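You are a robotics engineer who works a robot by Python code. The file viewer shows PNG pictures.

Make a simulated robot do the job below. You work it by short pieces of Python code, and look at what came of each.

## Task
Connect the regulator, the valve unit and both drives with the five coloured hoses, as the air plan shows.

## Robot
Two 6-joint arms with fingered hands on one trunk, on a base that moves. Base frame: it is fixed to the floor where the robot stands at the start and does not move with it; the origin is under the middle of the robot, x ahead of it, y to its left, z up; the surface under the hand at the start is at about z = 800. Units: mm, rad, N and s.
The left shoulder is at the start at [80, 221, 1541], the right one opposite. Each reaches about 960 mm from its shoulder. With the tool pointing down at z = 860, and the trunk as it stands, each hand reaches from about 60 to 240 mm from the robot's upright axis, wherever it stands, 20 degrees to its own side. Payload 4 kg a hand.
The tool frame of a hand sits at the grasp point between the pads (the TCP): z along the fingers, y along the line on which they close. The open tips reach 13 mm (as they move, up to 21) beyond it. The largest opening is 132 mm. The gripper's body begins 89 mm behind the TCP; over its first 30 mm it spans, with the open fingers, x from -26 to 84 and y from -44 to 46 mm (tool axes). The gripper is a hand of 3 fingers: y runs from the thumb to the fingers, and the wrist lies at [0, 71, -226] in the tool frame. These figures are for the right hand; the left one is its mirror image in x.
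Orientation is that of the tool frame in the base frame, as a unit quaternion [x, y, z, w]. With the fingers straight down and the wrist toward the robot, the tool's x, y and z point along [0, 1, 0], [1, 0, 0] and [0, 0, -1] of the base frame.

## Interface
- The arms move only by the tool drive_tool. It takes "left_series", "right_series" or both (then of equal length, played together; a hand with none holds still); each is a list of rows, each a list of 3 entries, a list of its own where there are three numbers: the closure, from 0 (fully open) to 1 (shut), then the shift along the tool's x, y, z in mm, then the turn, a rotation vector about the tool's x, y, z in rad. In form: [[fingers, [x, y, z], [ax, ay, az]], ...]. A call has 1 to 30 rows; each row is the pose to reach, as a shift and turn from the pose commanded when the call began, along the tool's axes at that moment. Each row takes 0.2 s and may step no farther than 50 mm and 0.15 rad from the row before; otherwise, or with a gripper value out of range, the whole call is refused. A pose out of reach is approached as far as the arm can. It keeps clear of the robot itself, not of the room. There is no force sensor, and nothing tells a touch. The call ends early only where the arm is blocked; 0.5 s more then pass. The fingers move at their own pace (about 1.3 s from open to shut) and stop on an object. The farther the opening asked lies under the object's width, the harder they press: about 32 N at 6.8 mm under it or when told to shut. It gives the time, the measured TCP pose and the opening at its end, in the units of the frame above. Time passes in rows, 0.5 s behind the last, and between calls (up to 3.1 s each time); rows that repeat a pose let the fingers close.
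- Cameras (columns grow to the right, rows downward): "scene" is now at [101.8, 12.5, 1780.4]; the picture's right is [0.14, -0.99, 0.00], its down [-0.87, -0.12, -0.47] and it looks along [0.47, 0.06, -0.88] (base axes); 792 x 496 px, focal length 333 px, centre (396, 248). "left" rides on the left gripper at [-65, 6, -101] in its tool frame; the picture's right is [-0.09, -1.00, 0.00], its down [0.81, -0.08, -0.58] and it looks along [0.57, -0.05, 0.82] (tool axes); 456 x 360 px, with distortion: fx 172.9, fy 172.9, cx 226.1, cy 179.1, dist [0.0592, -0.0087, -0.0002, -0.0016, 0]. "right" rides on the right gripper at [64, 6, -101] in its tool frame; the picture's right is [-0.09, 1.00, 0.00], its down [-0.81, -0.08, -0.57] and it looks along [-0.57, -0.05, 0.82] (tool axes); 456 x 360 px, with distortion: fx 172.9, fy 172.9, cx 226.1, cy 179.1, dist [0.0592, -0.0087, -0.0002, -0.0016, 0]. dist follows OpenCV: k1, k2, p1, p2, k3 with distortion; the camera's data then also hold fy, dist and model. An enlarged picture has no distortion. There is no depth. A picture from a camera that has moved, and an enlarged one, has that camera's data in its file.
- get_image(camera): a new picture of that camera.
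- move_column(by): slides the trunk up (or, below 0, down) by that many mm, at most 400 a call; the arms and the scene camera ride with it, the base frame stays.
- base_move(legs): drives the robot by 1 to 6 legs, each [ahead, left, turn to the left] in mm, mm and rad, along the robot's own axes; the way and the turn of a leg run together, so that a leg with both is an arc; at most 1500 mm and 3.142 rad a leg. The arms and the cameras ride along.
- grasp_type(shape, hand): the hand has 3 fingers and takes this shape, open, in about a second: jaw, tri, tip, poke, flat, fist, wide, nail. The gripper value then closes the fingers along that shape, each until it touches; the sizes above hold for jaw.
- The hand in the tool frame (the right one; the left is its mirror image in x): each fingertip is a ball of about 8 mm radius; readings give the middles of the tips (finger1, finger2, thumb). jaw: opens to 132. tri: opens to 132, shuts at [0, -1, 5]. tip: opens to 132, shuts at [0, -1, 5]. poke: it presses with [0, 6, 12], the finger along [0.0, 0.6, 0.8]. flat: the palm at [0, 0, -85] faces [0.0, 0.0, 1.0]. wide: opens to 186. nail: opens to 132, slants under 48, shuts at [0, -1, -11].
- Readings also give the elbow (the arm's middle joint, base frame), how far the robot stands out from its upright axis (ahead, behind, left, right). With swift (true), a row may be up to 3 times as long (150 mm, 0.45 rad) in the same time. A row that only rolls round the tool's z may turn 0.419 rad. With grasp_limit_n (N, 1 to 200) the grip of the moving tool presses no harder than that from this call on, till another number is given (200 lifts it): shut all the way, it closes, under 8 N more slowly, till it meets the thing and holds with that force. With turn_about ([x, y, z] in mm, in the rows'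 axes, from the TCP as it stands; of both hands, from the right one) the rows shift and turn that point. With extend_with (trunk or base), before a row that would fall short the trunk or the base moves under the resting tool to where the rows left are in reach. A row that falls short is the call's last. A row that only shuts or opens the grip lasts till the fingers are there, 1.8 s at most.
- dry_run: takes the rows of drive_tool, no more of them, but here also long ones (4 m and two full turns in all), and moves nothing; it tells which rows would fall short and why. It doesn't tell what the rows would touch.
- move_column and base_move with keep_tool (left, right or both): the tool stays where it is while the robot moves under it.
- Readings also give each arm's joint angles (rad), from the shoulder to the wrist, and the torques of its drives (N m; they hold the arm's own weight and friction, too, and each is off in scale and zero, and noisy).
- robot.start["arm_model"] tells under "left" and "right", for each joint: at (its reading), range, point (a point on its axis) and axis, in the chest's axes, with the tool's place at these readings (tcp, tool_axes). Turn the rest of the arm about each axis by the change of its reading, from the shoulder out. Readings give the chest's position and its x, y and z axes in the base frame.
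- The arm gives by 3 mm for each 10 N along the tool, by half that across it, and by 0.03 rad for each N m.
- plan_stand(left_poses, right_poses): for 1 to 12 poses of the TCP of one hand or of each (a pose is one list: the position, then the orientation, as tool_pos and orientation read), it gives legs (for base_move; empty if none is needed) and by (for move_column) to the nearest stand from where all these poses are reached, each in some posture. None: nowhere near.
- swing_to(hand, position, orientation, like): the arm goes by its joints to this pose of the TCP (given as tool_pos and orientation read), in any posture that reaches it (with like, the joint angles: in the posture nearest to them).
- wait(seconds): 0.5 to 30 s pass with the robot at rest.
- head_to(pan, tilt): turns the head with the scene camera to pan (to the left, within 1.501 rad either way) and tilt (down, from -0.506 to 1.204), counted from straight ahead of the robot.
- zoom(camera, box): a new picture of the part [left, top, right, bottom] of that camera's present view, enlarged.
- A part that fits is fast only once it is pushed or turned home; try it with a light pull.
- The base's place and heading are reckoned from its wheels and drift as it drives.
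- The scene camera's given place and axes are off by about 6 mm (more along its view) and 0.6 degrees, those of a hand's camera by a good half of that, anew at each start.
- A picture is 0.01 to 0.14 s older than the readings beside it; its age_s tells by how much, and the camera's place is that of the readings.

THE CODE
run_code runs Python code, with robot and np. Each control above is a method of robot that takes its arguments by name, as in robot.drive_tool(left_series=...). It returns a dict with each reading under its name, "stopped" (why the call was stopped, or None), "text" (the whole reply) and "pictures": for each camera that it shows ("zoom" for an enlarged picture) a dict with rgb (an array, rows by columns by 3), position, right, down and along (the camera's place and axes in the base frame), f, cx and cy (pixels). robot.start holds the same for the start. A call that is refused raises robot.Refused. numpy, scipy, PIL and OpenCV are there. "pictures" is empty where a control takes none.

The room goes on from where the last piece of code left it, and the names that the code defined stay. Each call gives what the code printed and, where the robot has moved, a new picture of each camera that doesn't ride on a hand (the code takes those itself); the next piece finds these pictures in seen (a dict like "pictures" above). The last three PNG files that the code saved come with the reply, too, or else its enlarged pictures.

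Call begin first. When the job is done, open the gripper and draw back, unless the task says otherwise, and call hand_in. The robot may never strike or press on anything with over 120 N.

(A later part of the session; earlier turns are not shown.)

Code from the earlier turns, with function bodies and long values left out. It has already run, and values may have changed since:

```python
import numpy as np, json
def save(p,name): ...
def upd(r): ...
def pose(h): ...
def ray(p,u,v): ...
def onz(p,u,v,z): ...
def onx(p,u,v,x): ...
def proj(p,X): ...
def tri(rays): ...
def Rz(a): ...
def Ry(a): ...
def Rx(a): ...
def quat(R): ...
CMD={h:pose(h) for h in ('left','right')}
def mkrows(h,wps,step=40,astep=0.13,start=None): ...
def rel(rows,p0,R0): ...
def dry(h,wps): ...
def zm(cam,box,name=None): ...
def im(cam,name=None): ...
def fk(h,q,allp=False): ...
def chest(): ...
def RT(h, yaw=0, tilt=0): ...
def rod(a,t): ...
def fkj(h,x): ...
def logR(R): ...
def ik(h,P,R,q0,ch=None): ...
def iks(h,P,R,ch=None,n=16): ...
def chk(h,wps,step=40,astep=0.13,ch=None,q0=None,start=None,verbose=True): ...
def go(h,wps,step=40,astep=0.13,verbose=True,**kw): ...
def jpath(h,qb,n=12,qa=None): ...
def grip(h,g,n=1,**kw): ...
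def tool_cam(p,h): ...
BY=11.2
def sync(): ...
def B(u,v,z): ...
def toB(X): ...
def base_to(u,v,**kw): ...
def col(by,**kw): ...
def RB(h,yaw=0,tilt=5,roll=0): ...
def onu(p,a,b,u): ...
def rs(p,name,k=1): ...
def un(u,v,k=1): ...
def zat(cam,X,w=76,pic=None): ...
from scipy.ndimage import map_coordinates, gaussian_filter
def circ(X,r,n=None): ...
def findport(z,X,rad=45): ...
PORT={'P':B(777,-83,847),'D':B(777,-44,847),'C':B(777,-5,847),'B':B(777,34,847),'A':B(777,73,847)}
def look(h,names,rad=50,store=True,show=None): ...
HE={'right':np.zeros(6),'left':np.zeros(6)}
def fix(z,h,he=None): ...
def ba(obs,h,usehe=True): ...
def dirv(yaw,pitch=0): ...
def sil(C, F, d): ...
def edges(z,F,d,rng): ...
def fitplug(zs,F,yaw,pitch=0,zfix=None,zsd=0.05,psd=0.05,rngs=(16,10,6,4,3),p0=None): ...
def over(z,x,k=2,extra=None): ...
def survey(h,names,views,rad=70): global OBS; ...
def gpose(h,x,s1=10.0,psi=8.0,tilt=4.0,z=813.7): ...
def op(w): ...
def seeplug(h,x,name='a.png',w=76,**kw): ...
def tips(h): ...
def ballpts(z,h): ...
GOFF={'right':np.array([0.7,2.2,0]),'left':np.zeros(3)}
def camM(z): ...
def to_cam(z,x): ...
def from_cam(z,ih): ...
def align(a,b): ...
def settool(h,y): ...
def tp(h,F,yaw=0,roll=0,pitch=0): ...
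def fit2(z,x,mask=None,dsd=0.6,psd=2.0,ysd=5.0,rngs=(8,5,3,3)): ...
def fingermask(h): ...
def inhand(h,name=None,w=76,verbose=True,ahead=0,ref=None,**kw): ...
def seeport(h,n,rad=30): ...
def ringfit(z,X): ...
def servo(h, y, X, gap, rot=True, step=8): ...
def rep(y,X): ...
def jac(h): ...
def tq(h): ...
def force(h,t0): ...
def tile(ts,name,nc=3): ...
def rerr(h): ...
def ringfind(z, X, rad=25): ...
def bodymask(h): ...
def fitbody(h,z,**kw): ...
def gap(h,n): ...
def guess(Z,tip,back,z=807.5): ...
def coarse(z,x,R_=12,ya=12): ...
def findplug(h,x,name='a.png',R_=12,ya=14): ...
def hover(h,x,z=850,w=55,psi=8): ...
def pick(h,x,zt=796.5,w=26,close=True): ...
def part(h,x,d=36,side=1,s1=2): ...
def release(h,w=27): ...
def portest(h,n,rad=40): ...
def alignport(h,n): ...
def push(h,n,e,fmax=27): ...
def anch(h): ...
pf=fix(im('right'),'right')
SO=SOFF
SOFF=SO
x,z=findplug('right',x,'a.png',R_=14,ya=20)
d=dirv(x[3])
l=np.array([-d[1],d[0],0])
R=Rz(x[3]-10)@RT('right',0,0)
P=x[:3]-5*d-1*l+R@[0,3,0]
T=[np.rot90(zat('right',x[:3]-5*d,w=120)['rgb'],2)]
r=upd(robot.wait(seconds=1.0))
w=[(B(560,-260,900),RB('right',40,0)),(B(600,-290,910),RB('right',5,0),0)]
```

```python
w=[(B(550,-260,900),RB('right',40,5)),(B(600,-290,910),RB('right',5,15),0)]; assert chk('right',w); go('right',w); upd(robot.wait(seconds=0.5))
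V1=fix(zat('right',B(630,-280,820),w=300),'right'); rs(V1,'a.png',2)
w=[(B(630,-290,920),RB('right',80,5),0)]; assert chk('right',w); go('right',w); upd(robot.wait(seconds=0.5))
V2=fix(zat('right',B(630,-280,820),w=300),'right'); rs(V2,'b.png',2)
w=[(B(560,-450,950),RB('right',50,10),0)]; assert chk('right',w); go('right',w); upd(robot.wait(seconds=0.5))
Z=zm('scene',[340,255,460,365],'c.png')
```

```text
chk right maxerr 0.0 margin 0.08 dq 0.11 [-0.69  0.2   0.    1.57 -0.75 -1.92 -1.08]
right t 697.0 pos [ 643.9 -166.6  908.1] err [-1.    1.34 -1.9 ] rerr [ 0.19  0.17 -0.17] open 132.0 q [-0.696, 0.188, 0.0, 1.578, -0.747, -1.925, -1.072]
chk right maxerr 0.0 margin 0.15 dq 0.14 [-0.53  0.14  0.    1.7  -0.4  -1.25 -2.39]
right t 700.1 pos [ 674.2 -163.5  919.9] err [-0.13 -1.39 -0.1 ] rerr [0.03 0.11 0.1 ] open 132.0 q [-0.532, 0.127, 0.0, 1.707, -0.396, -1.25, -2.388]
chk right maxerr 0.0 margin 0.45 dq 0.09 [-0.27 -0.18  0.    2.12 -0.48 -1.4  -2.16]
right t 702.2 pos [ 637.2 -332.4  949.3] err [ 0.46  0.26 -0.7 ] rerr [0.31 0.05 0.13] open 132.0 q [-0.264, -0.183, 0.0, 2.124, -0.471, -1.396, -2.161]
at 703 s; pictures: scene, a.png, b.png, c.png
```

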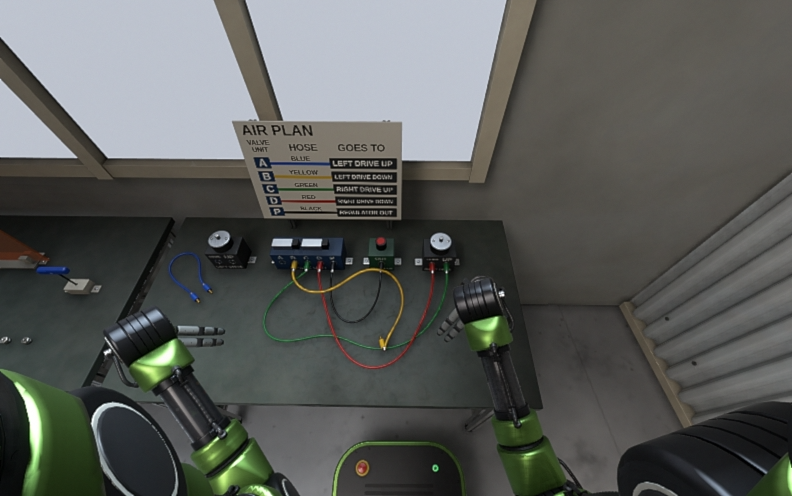

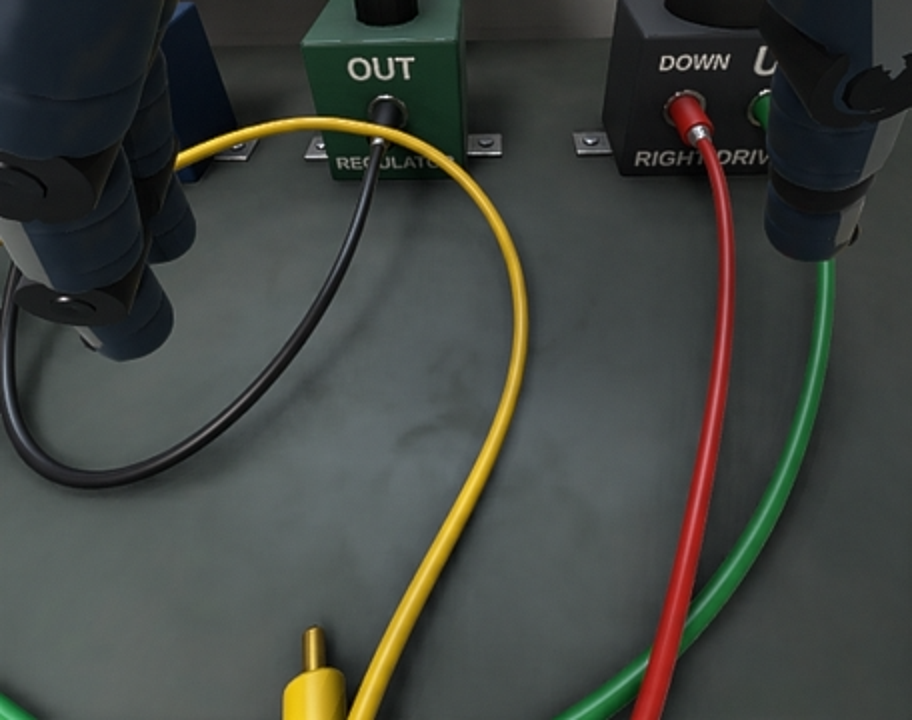

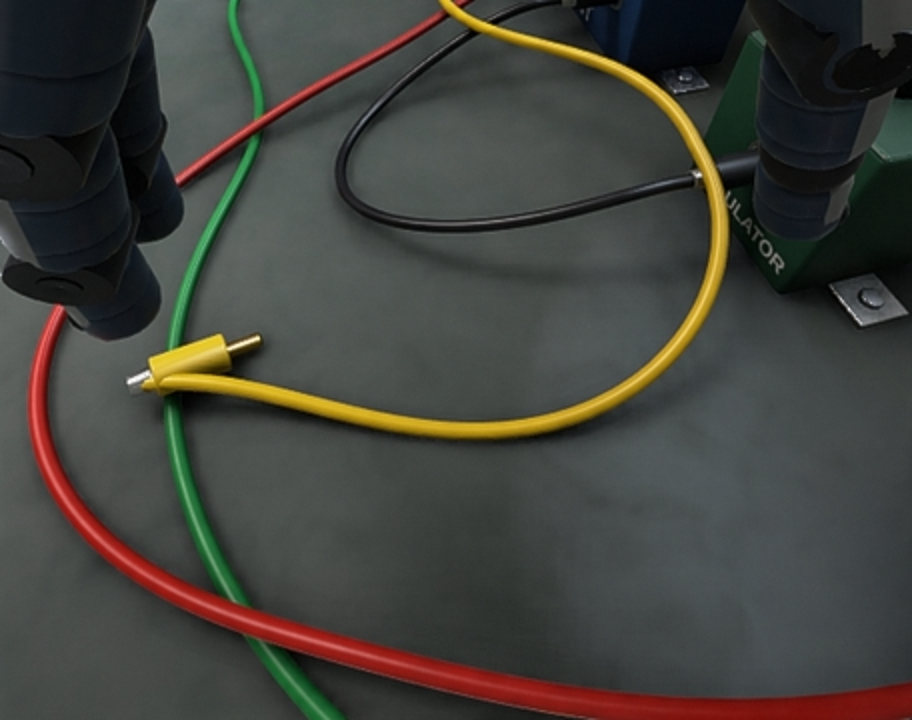

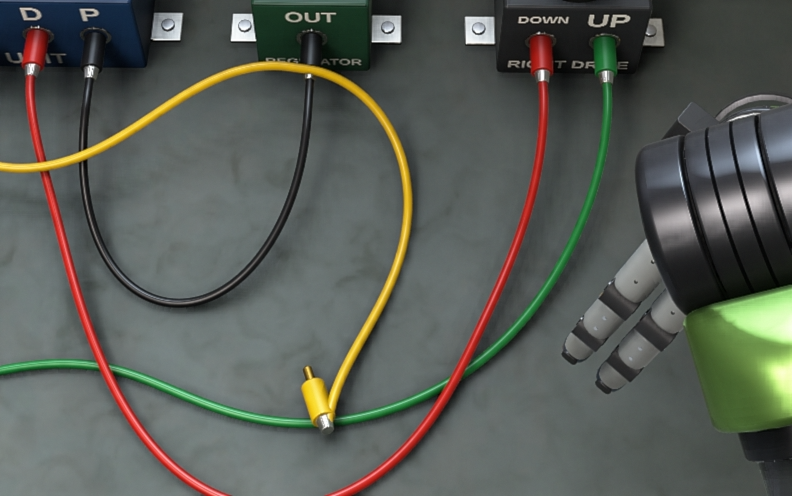

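```python
from scipy.ndimage import distance_transform_edt
def ymask(p):
    a=p['rgb'].astype(float); return (a[...,0]>90)&(a[...,1]>70)&(a[...,2]<0.5*a[...,0])&(a[...,1]>0.6*a[...,0])
D2=distance_transform_edt(ymask(V2)); D1=distance_transform_edt(ymask(V1)); DS=distance_transform_edt(ymask(Z))
for row in range(130,720,45):
    v=int(round(un(0,row,2)[1])); us=np.arange(456); m=(D1[v]>0)&(us<un(350,0,2)[0])&(us>un(560,0,2)[0])
    if not m.any(): continue
    u=(us*D1[v]*m).sum()/(D1[v]*m).sum(); zs=np.arange(798,875,0.25); Xs=np.array([onz(V1,u,v,zz) for zz in zs]); uv=proj(V2,Xs)
    sc=map_coordinates(gaussian_filter(D2,1),[uv[:,1],uv[:,0]],order=1); print(row,toB(Xs[sc.argmax()]),'%.1f'%sc.max())
```

```text
130 [ 750.47 -237.58  847.75] 3.4
175 [ 734.  -279.6  830.5] 3.7
220 [ 710.51 -297.39  819.25] 3.8
265 [ 687.33 -304.85  812.  ] 3.7
310 [ 662.09 -306.99  809.25] 3.6
355 [ 638.74 -304.6   810.25] 3.5
400 [ 611.46 -299.52  821.75] 3.6
445 [ 571.9  -294.51  867.25] 4.0
490 [ 562.24 -289.37  865.5 ] 4.0
535 [ 550.44 -285.4   873.25] 8.3
580 [ 545.51 -280.12  863.5 ] 7.8
625 [ 540.66 -274.76  853.25] 7.2
670 [ 535.14 -269.42  842.75] 6.1
715 [ 529.5 -265.   833. ] 4.4
at 703 s; pictures: none, as the robot has not moved
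```

```python
for cz in (1460,1530,1580):
  ch=(np.array([0,0,cz]),np.eye(3))
  for yaw,z in ((-70,860),(-117,797),(-117,860)):
    print('cz',cz,'yaw',yaw,'z',z,' cols y=0..-600')
    for x_ in (420,500,580):
        row=[]
        for y_ in (0,-100,-200,-300,-400,-500,-600):
            q0=np.array([0,0.6,0,0.8,0.2*(yaw<-80)-0.3*(yaw>-80),-1.8,0.3*(yaw<-80)-0.5*(yaw>-80)])
            q,e,m=ik('right',[x_,y_,z],RT('right',yaw,0),q0,ch); row.append('%.2f'%m if e<1 else ' -  ')
        print('  ',x_,' '.join(row))
```

```text
cz 1460 yaw -70 z 860  cols y=0..-600
   420  -    -    -    -    -    -   0.16
   500  -    -    -    -    -   0.05 0.29
   580  -    -    -    -   0.06  -    -  
cz 1460 yaw -117 z 797  cols y=0..-600
   420 0.13 0.00  -    -    -    -    -  
   500 0.20 0.06  -    -    -    -    -  
   580  -    -   0.22  -    -    -    -  
cz 1460 yaw -117 z 860  cols y=0..-600
   420  -    -    -    -    -    -    -  
   500 0.01  -    -    -    -    -    -  
   580 0.17 0.01  -    -   0.01  -    -  
cz 1530 yaw -70 z 860  cols y=0..-600
   420  -    -    -    -   0.04 0.18 0.38
   500 0.10  -    -   0.01 0.12 0.31  -  
   580  -    -    -    -    -    -    -  
cz 1530 yaw -117 z 797  cols y=0..-600
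   420 0.35 0.21 0.12 0.08 0.12 0.29  -  
   500  -   0.35 0.26 0.27  -    -    -  
   580  -    -    -    -    -    -    -  
cz 1530 yaw -117 z 860  cols y=0..-600
   420 0.15 0.02  -    -    -    -    -  
   500 0.23 0.09 0.00  -   0.03  -    -  
   580  -    -   0.25  -    -    -    -  
cz 1580 yaw -70 z 860  cols y=0..-600
   420 0.12 0.04 0.03 0.09 0.19 0.35  -  
   500  -   0.23 0.17 0.21 0.35  -    -  
   580  -    -    -    -    -    -    -  
cz 1580 yaw -117 z 797  cols y=0..-600
   420 0.41 0.41 0.32 0.30 0.21  -    -  
   500  -    -    -    -    -    -    -  
   580  -    -    -    -    -    -    -  
cz 1580 yaw -117 z 860  cols y=0..-600
   420 0.30 0.17 0.07 0.04 0.07 0.23  -  
   500 0.29 0.28 0.19 0.19  -    -    -  
   580  -    -    -    -    -    -    -
at 703 s; pictures: none, as the robot has not moved
```

```python
w=[(B(490,-760,1000),RB('right',0,20))]; assert chk('right',w); go('right',w)
base_to(110,-440)
H=B(612,-298,810)
w=[(B(560,-200,960),RB('left',-10,15),op(50)),(H+[0,0,60],RB('left',-15,0))]; assert chk('left',w); go('left',w); upd(robot.wait(seconds=0.5))
pl=im('left'); rs(pl,'a.png',2)
```

```text
chk right maxerr 0.0 margin 0.27 dq 0.11 [ 0.65 -0.2   0.    2.26 -0.37 -1.38 -2.15]
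right t 705.6 pos [ 627.3 -651.2  997. ] err [-0.99 -0.85 -3.  ] rerr [ 0.1  -0.01  0.12] open 132.0 q [0.672, -0.204, 0.0, 2.258, -0.353, -1.372, -2.164]
base None [191.2, -406.4, 0.193] [ 108.62 -435.8     0.  ] 707.5 head pan, tilt: [0.0, 0.951]
chk left maxerr 0.0 margin 0.29 dq 0.17 [-0.35  0.14  0.    1.55 -0.7  -1.72 -1.58]
left t 711.0 pos [ 658.2 -174.4  868.7] err [-0.03 -0.95 -1.3 ] rerr [-0.35 -0.1   0.02] open 49.0 q [-0.361, 0.133, 0.0, 1.555, -0.698, -1.721, -1.567]
at 712 s; pictures: scene, a.png
```

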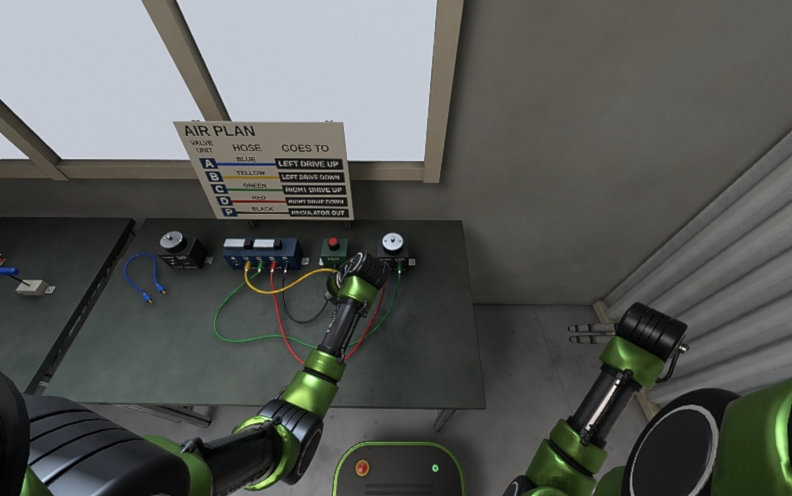

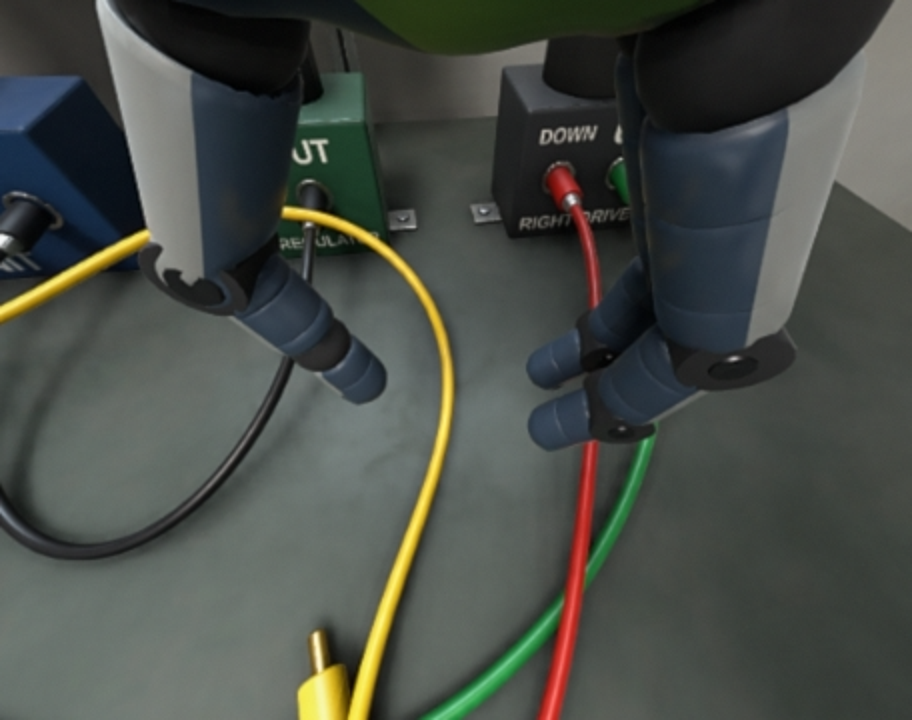

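```python
pts=[onz(pl,*un(*uv,2),810) for uv in [(448,400),(440,455),(425,500),(405,560)]]
for q_ in pts: print(toB(q_))
H=pts[1]; d=pts[0]-pts[2]; yw=np.degrees(np.arctan2(d[1],d[0]))-BY; print(yw)
R=RB('left',yw,0); P=np.r_[H[:2],815.0]
go('left',[(P+[0,0,25],R,op(28))]); go('left',[(P,R)],step=6); upd(robot.wait(seconds=0.5))
T=[np.rot90(zat('left',H,w=130)['rgb'],2)]
r=grip('left',1.0,grasp_limit_n=7); upd(robot.wait(seconds=0.5)); print(r['left_opening'],r['left_fingertips'])
T.append(np.rot90(zat('left',H,w=130)['rgb'],2))
go('left',[(P+[0,0,30],R)],step=6); r=upd(robot.wait(seconds=1.0)); print(r['left_opening'],r['left_fingertips'])
T.append(np.rot90(zat('left',H+[0,0,30],w=130)['rgb'],2)); tile(T,'a.png'); rs(im('left'),'b.png',2)
```

```text
[ 634.67 -297.83  810.  ]
[ 606.39 -289.68  810.  ]
[ 587.76 -280.51  810.  ]
[ 567.04 -270.27  810.  ]
-20.26384204894598
left t 712.5 pos [ 652.6 -166.1  840. ] err [1.49 0.28 0.  ] rerr [-0.34  0.03  0.35] open 27.6 q [-0.346, 0.098, 0.0, 1.515, -0.693, -1.597, -1.597]
left t 713.9 pos [ 651.5 -167.1  816.2] err [ 0.39 -0.72  1.2 ] rerr [-0.34  0.03  0.35] open 25.9 q [-0.347, 0.101, 0.0, 1.436, -0.695, -1.543, -1.55]
0.0 [[-12.0, 6.1, 5.7], [11.6, 4.7, 5.9], [0.1, -7.3, 5.2]]
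left t 718.1 pos [ 651.9 -165.7  843.1] err [ 0.79  0.68 -1.9 ] rerr [-0.34  0.03  0.35] open 0.0 q [-0.346, 0.094, 0.0, 1.531, -0.693, -1.607, -1.606]
0.0 [[-11.5, 4.9, 6.4], [11.6, 4.7, 5.9], [0.1, -7.3, 5.2]]
at 719 s; pictures: scene, a.png, b.png
```

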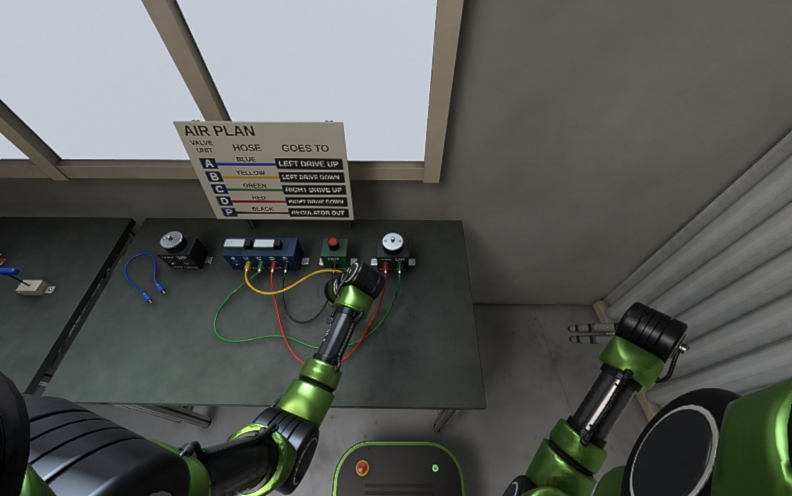

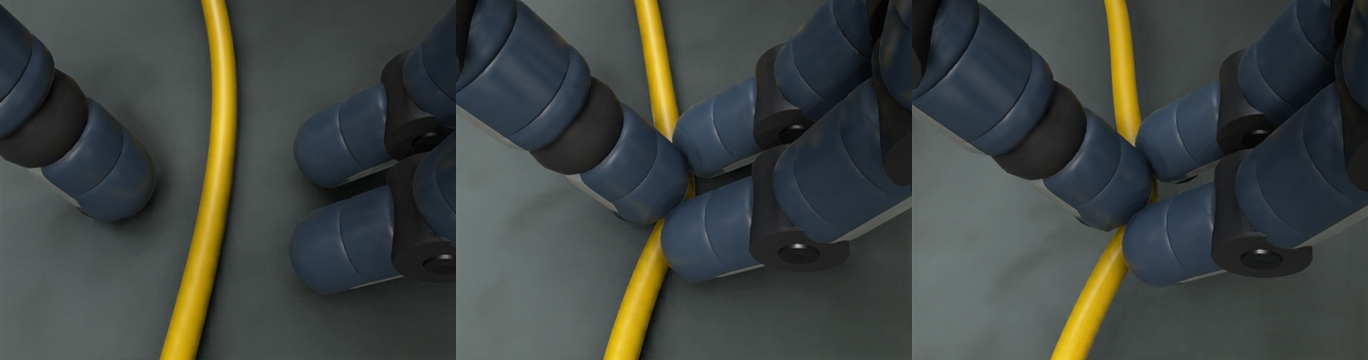

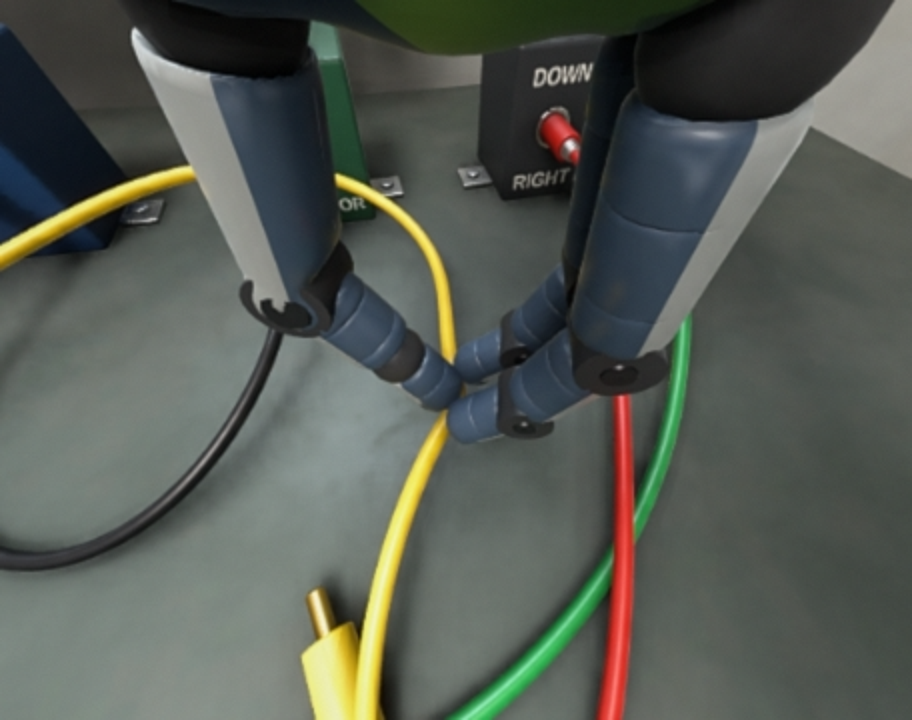

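```python
w=[(B(590,-285,900),RB('left',-22,5)),(B(540,-270,945),RB('left',-30,12))]; assert chk('left',w); go('left',w,step=12,astep=0.06); upd(robot.wait(seconds=0.5))
rs(im('left'),'a.png',2)
base_to(110,-240); upd(robot.wait(seconds=0.5)); zm('scene',[240,230,520,405],'b.png')
P=toB(CMD['left'][0]); w=[(B(520,P[1],945),RB('left',-55,10))]; assert chk('left',w); go('left',w,step=12,astep=0.06)
base_to(110,-60); upd(robot.wait(seconds=0.5)); rs(im('left'),'c.png',2)
```

```text
chk left maxerr 0.0 margin 0.36 dq 0.18 [-0.32 -0.22  0.    2.13 -0.64 -1.56 -1.81]
left t 721.7 pos [ 582.5 -159.5  945.5] err [0.34 0.47 0.5 ] rerr [-0.24  0.05  0.25] open 0.0 q [-0.328, -0.216, 0.0, 2.135, -0.639, -1.564, -1.801]
base None [156.8, -213.0, 0.194] [ 112.44 -239.4     0.  ] 724.5 head pan, tilt: [0.0, 0.951]
chk left maxerr 0.0 margin 0.36 dq 0.12 [-0.26 -0.3   0.    2.2  -0.43 -1.33 -2.23]
left t 728.2 pos [526.4  26.3 945.6] err [0.58 4.7  0.6 ] rerr [-0.4  -0.23  0.04] open 0.0 q [-0.25, -0.311, 0.0, 2.213, -0.421, -1.319, -2.232]
base None [118.1, -36.2, 0.194] [108.82 -58.45   0.  ] 729.9 head pan, tilt: [0.0, 0.951]
at 730 s; pictures: scene, a.png, b.png, c.png
```

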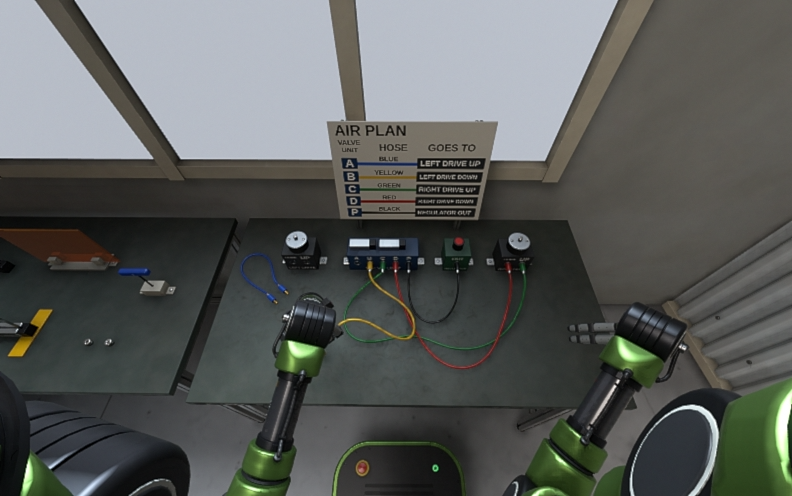

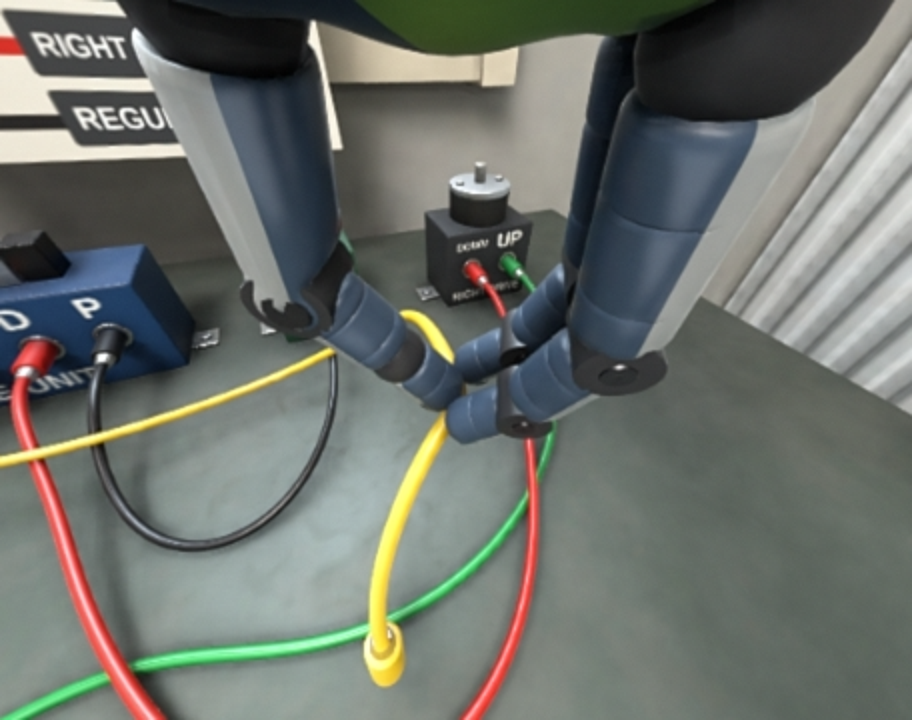

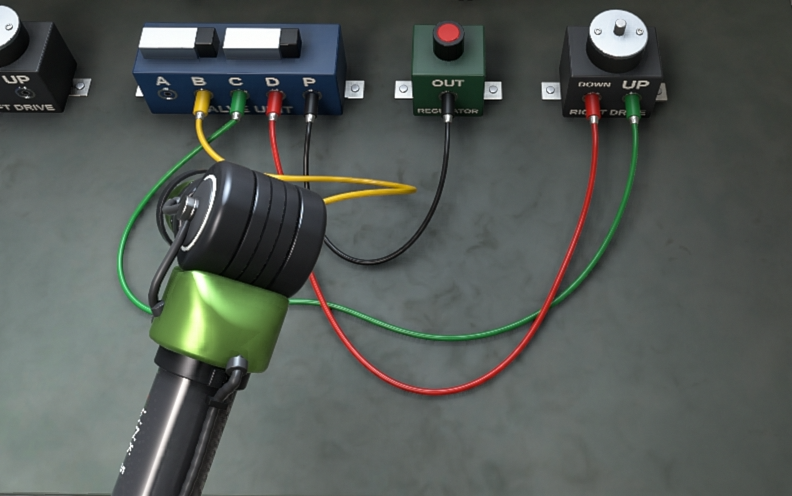

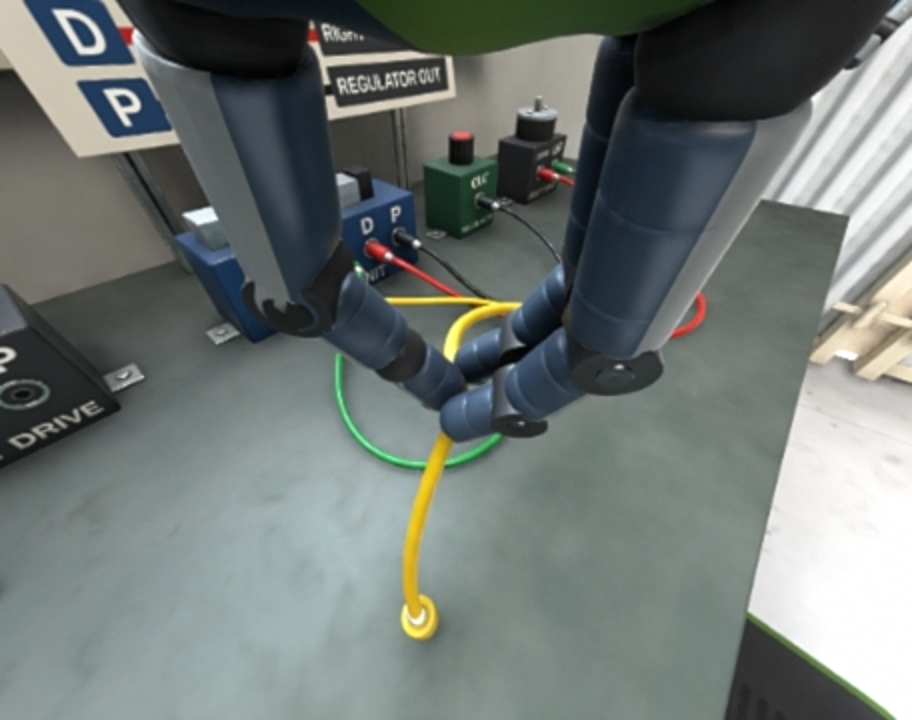

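```python
w=[(B(510,20,945),RB('left',-75,5))]; assert chk('left',w); go('left',w,step=12,astep=0.06)
base_to(110,230); 
P=toB(CMD['left'][0]); print(P)
w=[(B(520,280,935),RB('left',-85,0))]; assert chk('left',w); go('left',w,step=12,astep=0.06); upd(robot.wait(seconds=1.5))
rs(im('left'),'a.png',2)
w=[(B(520,275,880),RB('left',-88,0)),(B(520,235,835),RB('left',-92,0)),(B(520,215,817),RB('left',-95,0))]; assert chk('left',w); go('left',w,step=6,astep=0.05); upd(robot.wait(seconds=1))
rs(im('left'),'b.png',2)
```

```text
chk left maxerr 0.0 margin 0.37 dq 0.09 [-0.49 -0.23  0.    2.16 -0.41 -1.35 -2.38]
left t 733.1 pos [492.6 122.4 946.1] err [-3.8   3.72  1.1 ] rerr [-0.31 -0.07  0.14] open 0.0 q [-0.49, -0.248, 0.0, 2.175, -0.41, -1.349, -2.379]
base None [61.6, 243.9, 0.196] [107.8  227.29   0.  ] 735.4 head pan, tilt: [0.0, 0.951]
[509.93 312.1  946.1 ]
chk left maxerr 0.0 margin 0.44 dq 0.06 [-0.57 -0.17  0.    2.07 -0.42 -1.34 -2.5 ]
left t 736.7 pos [457.1 378.1 934.5] err [ 1.39  2.43 -0.5 ] rerr [-0.23 -0.11  0.22] open 0.0 q [-0.583, -0.166, 0.0, 2.072, -0.424, -1.344, -2.485]
chk left maxerr 0.0 margin 0.52 dq 0.09 [-0.71 -0.09  0.    1.65 -0.46 -1.01 -2.38]
left t 744.6 pos [467.7 314.6 818.1] err [-0.64  2.69  1.1 ] rerr [-0.24 -0.09  0.29] open 0.0 q [-0.71, -0.098, 0.0, 1.667, -0.457, -1.019, -2.377]
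at 746 s; pictures: scene, a.png, b.png
```

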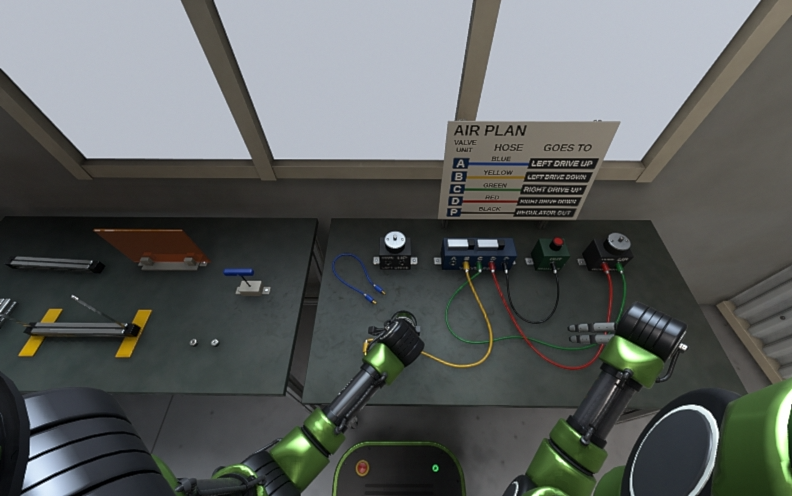

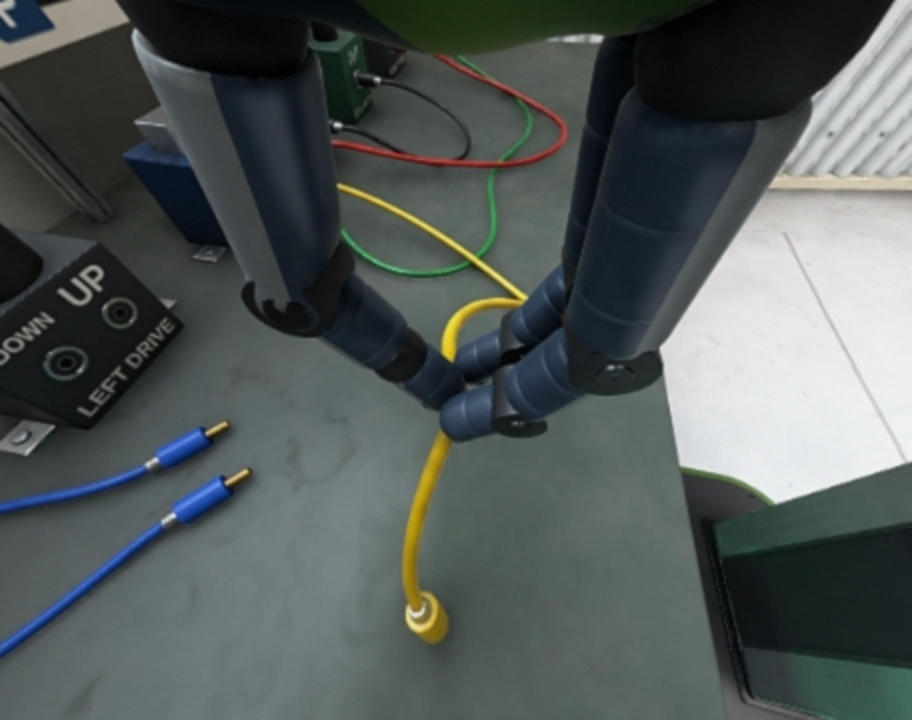

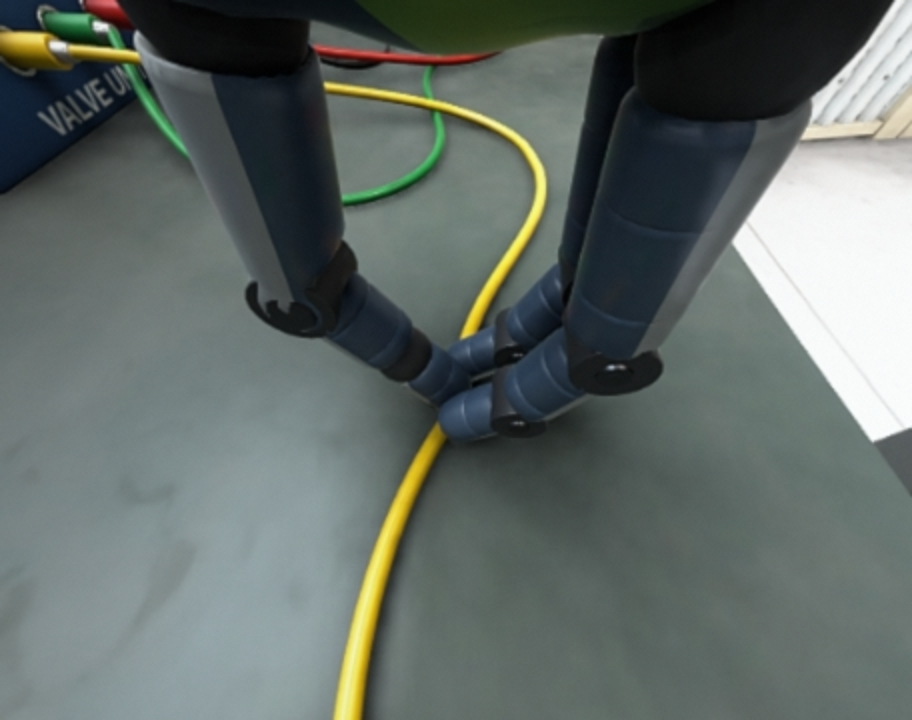

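```python
grip('left',op(40),grasp_limit_n=200)
go('left',[(CMD['left'][0]+[0,0,70],None)],step=12)
w=[(B(500,450,960),RB('left',-40,10)),(B(480,690,1000),RB('left',0,20))]; assert chk('left',w); go('left',w); upd(robot.wait(seconds=0.5))
Z=zm('scene',[320,240,480,390],'a.png')
```

```text
left t 749.0 pos [469.2 314.2 885.8] err [ 0.86  2.29 -1.2 ] rerr [-0.32 -0.02  0.12] open 38.3 q [-0.71, -0.101, 0.0, 1.866, -0.415, -1.199, -2.471]
chk left maxerr 0.0 margin 0.23 dq 0.12 [ 0.68 -0.22  0.    2.27 -0.35 -1.37 -2.17]
left t 752.6 pos [337.2 772.1 998.9] err [ 0.36  2.01 -1.1 ] rerr [-0.07 -0.14 -0.14] open 38.3 q [0.688, -0.229, 0.0, 2.281, -0.342, -1.361, -2.176]
at 753 s; pictures: scene, a.png
```

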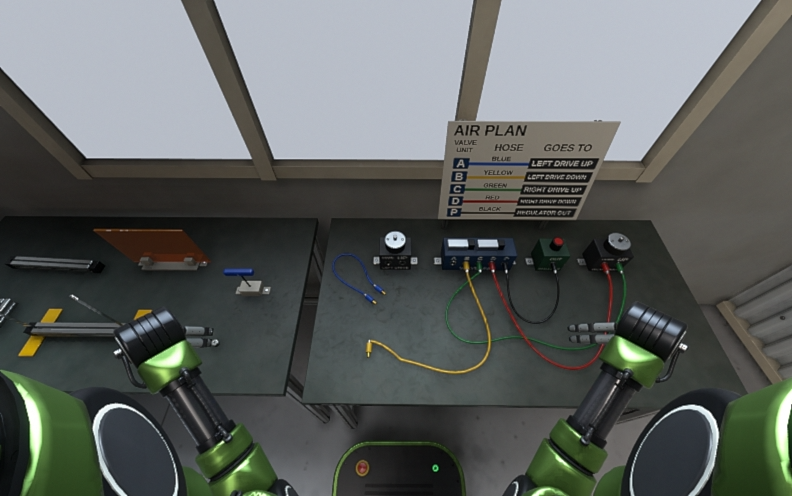

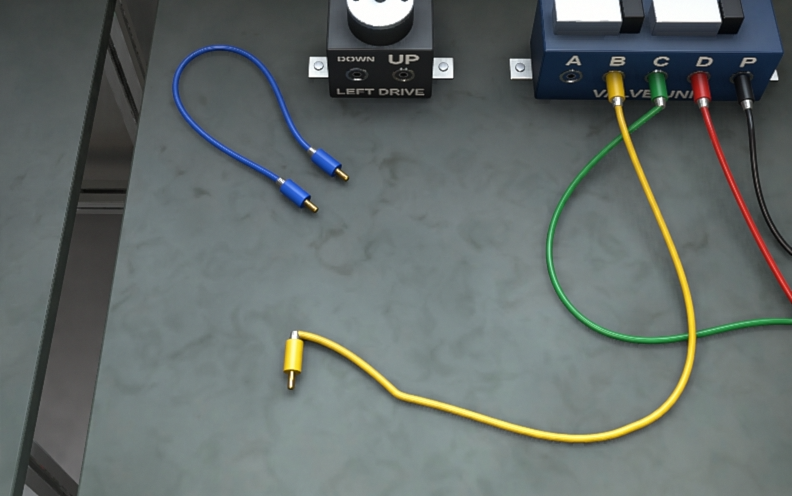

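```python
base_to(110,20)
PORT['LD']=B(779,268,846); PORT['LU']=B(779,223,846)
grip('left',0)
w=[(B(620,330,940),RB('left',0,15)),(B(690,245,900),RB('left',0,8))]; assert chk('left',w); go('left',w); upd(robot.wait(seconds=0.5))
out=look('left',['LD','LU'],rad=90,store=False)
for n,(z,c) in out.items():
    o,d=ray(z,*c); PORT[n]=o+d*(846-o[2])/d[2]; print(n,toB(PORT[n]))
OBS=[]
views=[((690,245,890),0,8,0),((730,245,865),0,5,0),((660,245,860),0,28,0),((700,275,865),-18,10,0),((700,215,865),15,15,0),((715,245,880),0,10,14),((700,245,865),0,25,-18),((690,300,900),-32,5,12),((705,245,870),0,5,-22),((680,290,870),-40,20,-10)]
for pos,yaw,tilt,roll in views:
    w=[(B(*pos),RB('left',yaw,tilt,roll))]
    if chk('left',w,verbose=False):
        go('left',w,verbose=False); upd(robot.wait(seconds=0.5)); look('left',['LD','LU'],rad=50)
    else: print('skip',pos)
he,out,res=ba(OBS,'left'); rs(im('left'),'a.png')
```

```text
base None [103.7, 44.9, 0.188] [110.45  23.9    0.  ] 755.4 head pan, tilt: [0.0, 0.951]
chk left maxerr 0.0 margin 0.33 dq 0.16 [-0.13  0.25  0.    1.48 -0.71 -1.67 -1.48]
left t 759.1 pos [628.6 372.7 900.8] err [-0.67 -1.66  0.8 ] rerr [-0.08 -0.31  0.19] open 131.1 q [-0.138, 0.236, 0.0, 1.506, -0.716, -1.686, -1.475]
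   LD d [-12.58  -6.19] sc 29.8 r 3.86 res 0.04 True
   LU d [-10.6   -8.98] sc 26.7 r 3.87 res 0.06 True
LD [777.28 265.06 846.  ]
LU [776.38 220.79 846.  ]
   LD d [0.64 3.18] sc 30.5 r 3.86 res 0.05 True
   LU d [0.7  3.05] sc 26.8 r 3.87 res 0.05 True
   LD d [ 3.25 -3.03] sc 27.8 r 3.88 res 0.03 True
   LU d [ 1.87 -3.16] sc 25.4 r 3.89 res 0.07 True
   LD d [-0.86 -3.17] sc 28.8 r 3.87 res 0.04 True
   LU d [-0.57 -3.67] sc 28.0 r 3.87 res 0.06 True
   LD d [4.78 3.98] sc 27.7 r 3.87 res 0.04 True
   LU d [5.29 3.68] sc 27.9 r 3.89 res 0.05 True
   LD d [3.28 2.66] sc 33.6 r 3.85 res 0.04 True
   LU d [3.65 2.56] sc 26.5 r 3.85 res 0.06 True
   LD d [ 4.48 -0.8 ] sc 31.1 r 3.87 res 0.04 True
   LU d [ 4.36 -0.7 ] sc 25.5 r 3.88 res 0.03 True
   LD d [1.14 2.41] sc 27.0 r 3.89 res 0.04 True
   LU d [0.61 1.98] sc 24.6 r 3.88 res 0.05 True
   LD d [0.61 7.02] sc 28.5 r 3.89 res 0.05 True
   LU d [0.49 7.27] sc 22.2 r 3.90 res 0.05 True
   LD d [ 4.61 -2.16] sc 29.2 r 3.86 res 0.06 True
   LU d [ 5.17 -1.71] sc 29.4 r 3.85 res 0.06 True
   LD d [ 4.65 -4.07] sc 24.1 r 3.87 res 0.05 True
   LU d [ 5.07 -3.22] sc 26.6 r 3.88 res 0.06 True
he [-2.47  1.15  1.23  0.24  0.48  0.63] sd [0.82 0.84 1.28 0.22 0.21 0.27] rms px 2.333090002018316
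LD [777.53 264.34 846.36] [0.41 0.46 0.56]
LU [776.6  220.35 845.76] [0.49 0.48 0.55]
at 779 s; pictures: scene, a.png
```

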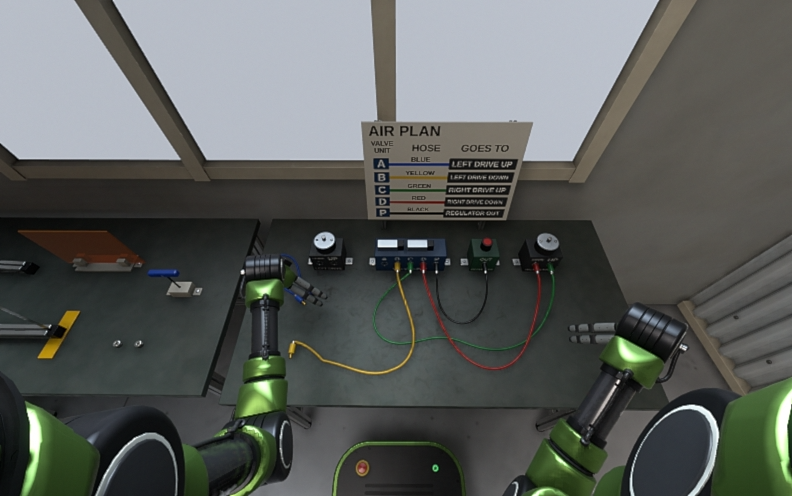

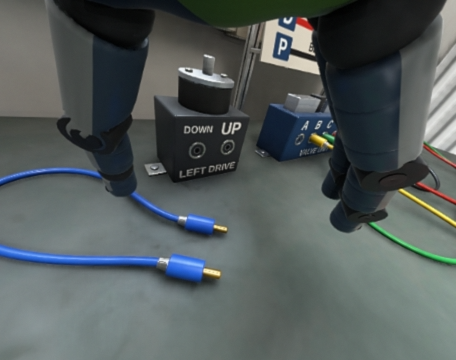

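```python
HE['left']=he; PORT.update(out)
pf=fix(im('left'),'left'); SO=SOFF; SOFF=0*SO
xbf=guess(pf,un(227,229),un(178,220)); xbn=guess(pf,un(221,274),un(157,263)); SOFF=SO
cp,cR=chest(); b=toB(cp)
for x_ in (xbf,xbn):
  for zz in (797,860):
    P,R=gpose('left',x_,tilt=0,z=zz)
    for bv in (420,480,540):
        q,e,m=ik('left',P,R,[-0.8,0.3,0,1.2,-0.1,-0.8,-2.9],(B(110,bv,cp[2]),cR)); print(zz,bv,q,'%.1f %.2f'%(e,m))
```

```text
guess [695.61 283.91 807.5 ] yaw -129.2 len 47.9
guess [663.81 311.89 807.5 ] yaw -129.5 len 48.9
797 420 [-0.54  0.65  0.    0.57  0.33 -0.57 -3.  ] 199.1 0.00
797 480 [-0.62  0.72  0.    0.48  0.21 -0.49 -3.  ] 182.6 0.00
797 540 [-0.7   0.94  0.    0.03  0.15 -0.27 -3.  ] 100.6 0.00
860 420 [-0.54  0.54  0.    0.95  0.24 -0.82 -3.  ] 163.1 0.00
860 480 [-0.62  0.68  0.    0.71  0.19 -0.7  -3.  ] 134.9 0.00
860 540 [-0.7   0.85  0.    0.38  0.13 -0.53 -3.  ] 119.5 0.00
797 420 [-0.52  0.45  0.    0.91  0.29 -0.71 -3.  ] 186.4 0.00
797 480 [-0.62  0.58  0.    0.68  0.23 -0.58 -3.  ] 153.4 0.00
797 540 [-0.7   0.75  0.    0.39  0.15 -0.44 -3.  ] 135.9 0.00
860 420 [-0.52  0.39  0.    1.18  0.24 -0.91 -3.  ] 162.5 0.00
860 480 [-0.62  0.49  0.    1.01  0.18 -0.83 -3.  ] 129.8 0.00
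860 540 [-0.7   0.64  0.    0.76  0.12 -0.71 -3.  ] 99.7 0.00
at 779 s; pictures: none, as the robot has not moved
```

```python
def turnwps(h,x,dpsi,st=6,z=815.3,n=None):
    d=dirv(x[3]); C=x[:3]-34*d; P0=x[:3]-st*d; R0=Rz(x[3]+180)@RT(h,0,0); P0=P0+R0@(GOFF[h]*[0,1,0]); P0[2]=z; n=n or int(abs(dpsi)/4)+1; out=[]
    for i in range(n+1):
        A=Rz(dpsi*i/n); P=C+A@(P0-C); P[2]=z; out.append((P,A@R0))
    return out
for bv in (60,120,180):
    ch=(B(110,bv,cp[2]),cR); wp=turnwps('right',xbf,78); res=[]
    q=np.array([-0.8,0.5,0,1.0,-0.6,-1.3,-1.7])
    for P,R in wp[::4]:
        q,e,m=ik('right',P,R,q,ch); res.append('%.0f/%.2f/%.2f'%(e,m,q[3]))
    print(bv,res)
```

```text
60 ['92/0.00/0.03', '81/0.00/0.03', '73/0.00/0.03', '70/0.00/0.03', '65/0.00/0.03', '71/0.00/0.03']
120 ['58/0.00/0.03', '235/0.00/0.03', '46/0.29/0.33', '74/0.19/0.22', '17/0.00/0.03', '88/0.00/0.49']
180 ['9/0.36/0.40', '0/0.43/0.46', '0/0.58/0.62', '0/0.60/0.67', '0/0.13/0.66', '129/0.00/0.56']
at 779 s; pictures: none, as the robot has not moved
```

```python
for cz in (1420,1390):
  for bv in (140,170,200):
    ch=(B(110,bv,cz),cR); wp=turnwps('right',xbf,75); res=[]
    q=np.array([-0.8,0.5,0,1.0,-0.6,-1.3,-1.7])
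    for P,R in wp[::3]+[(wp[-1][0]+[0,0,50],wp[-1][1])]:
        q,e,m=ik('right',P,R,q,ch); res.append('%.0f/%.2f'%(e,m))
    print(cz,bv,res)
```

```text
1420 140 ['7/0.00', '1433/0.00', '1241/0.00', '737/0.00', '281/0.00', '176/0.00', '65/0.00', '30/0.00']
1420 170 ['0/0.51', '0/0.66', '0/0.75', '0/0.78', '0/0.51', '0/0.20', '44/0.00', '75/0.00']
1420 200 ['0/0.72', '0/0.82', '0/0.88', '0/0.71', '0/0.43', '0/0.12', '64/0.00', '92/0.00']
1390 140 ['0/0.48', '0/0.65', '0/0.75', '0/0.79', '0/0.53', '0/0.24', '25/0.00', '57/0.00']
1390 170 ['0/0.66', '0/0.76', '0/0.87', '0/0.72', '0/0.46', '0/0.17', '44/0.00', '73/0.00']
1390 200 ['0/0.63', '0/0.75', '0/0.86', '0/0.65', '0/0.39', '0/0.10', '63/0.00', '89/0.00']
at 779 s; pictures: none, as the robot has not moved
```

```python
w=[(B(600,380,950),RB('left',-20,20),op(50)),(B(490,520,1030),RB('left',0,25))]; assert chk('left',w); go('left',w)
base_to(110,152); col(-70)
w=[(B(580,0,930),RB('right',40,15),op(50))]; assert chk('right',w); go('right',w)
wp=turnwps('right',xbf,64)
w=[(wp[0][0]+[0,0,50]-15*dirv(xbf[3]+180),wp[0][1])]; assert chk('right',w); go('right',w); upd(robot.wait(seconds=0.5))
xbf,z=findplug('right',xbf,'a.png',R_=15); rs(im('right'),'b.png',2)
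```

```text
chk left maxerr 0.0 margin 0.29 dq 0.11 [ 0.81 -0.15  0.    2.28 -0.22 -1.35 -2.25]
left t 781.6 pos [ 381.8  608.9 1027.3] err [ 2.13  3.63 -2.7 ] rerr [-0.11 -0.07 -0.06] open 49.7 q [0.806, -0.152, 0.0, 2.279, -0.222, -1.353, -2.248]
base None [77.2, 166.7, 0.184] [108.11 148.53   0.  ] 783.4 head pan, tilt: [0.0, 0.951]
col None [81.2, 168.3, 1389.5] 784.8
chk right maxerr 0.0 margin 0.25 dq 0.12 [-0.3  -0.1   0.    2.19 -0.54 -1.56 -2.02]
right t 787.2 pos [566.1 110.5 930.2] err [-2.85 -2.16  0.2 ] rerr [-0.23  0.12 -0.09] open 50.2 q [-0.293, -0.12, 0.0, 2.204, -0.538, -1.553, -2.03]
chk right maxerr 0.0 margin 0.38 dq 0.25 [-0.74  0.64  0.    0.98 -0.69 -1.51 -1.73]
right t 789.4 pos [619.9 409.1 863.7] err [-0.89  2.26 -1.6 ] rerr [-0.14 -0.22 -0.16] open 50.2 q [-0.74, 0.623, 0.0, 1.009, -0.693, -1.517, -1.726]
plug [697.82 278.07 807.51] yaw -131.6 pitch -0.0 res 0.22 shift [-0.07 -0.11  0.01]
  total shift [ 2.21 -5.84  0.01] -2.4
at 790 s; pictures: scene, a.png, b.png
```

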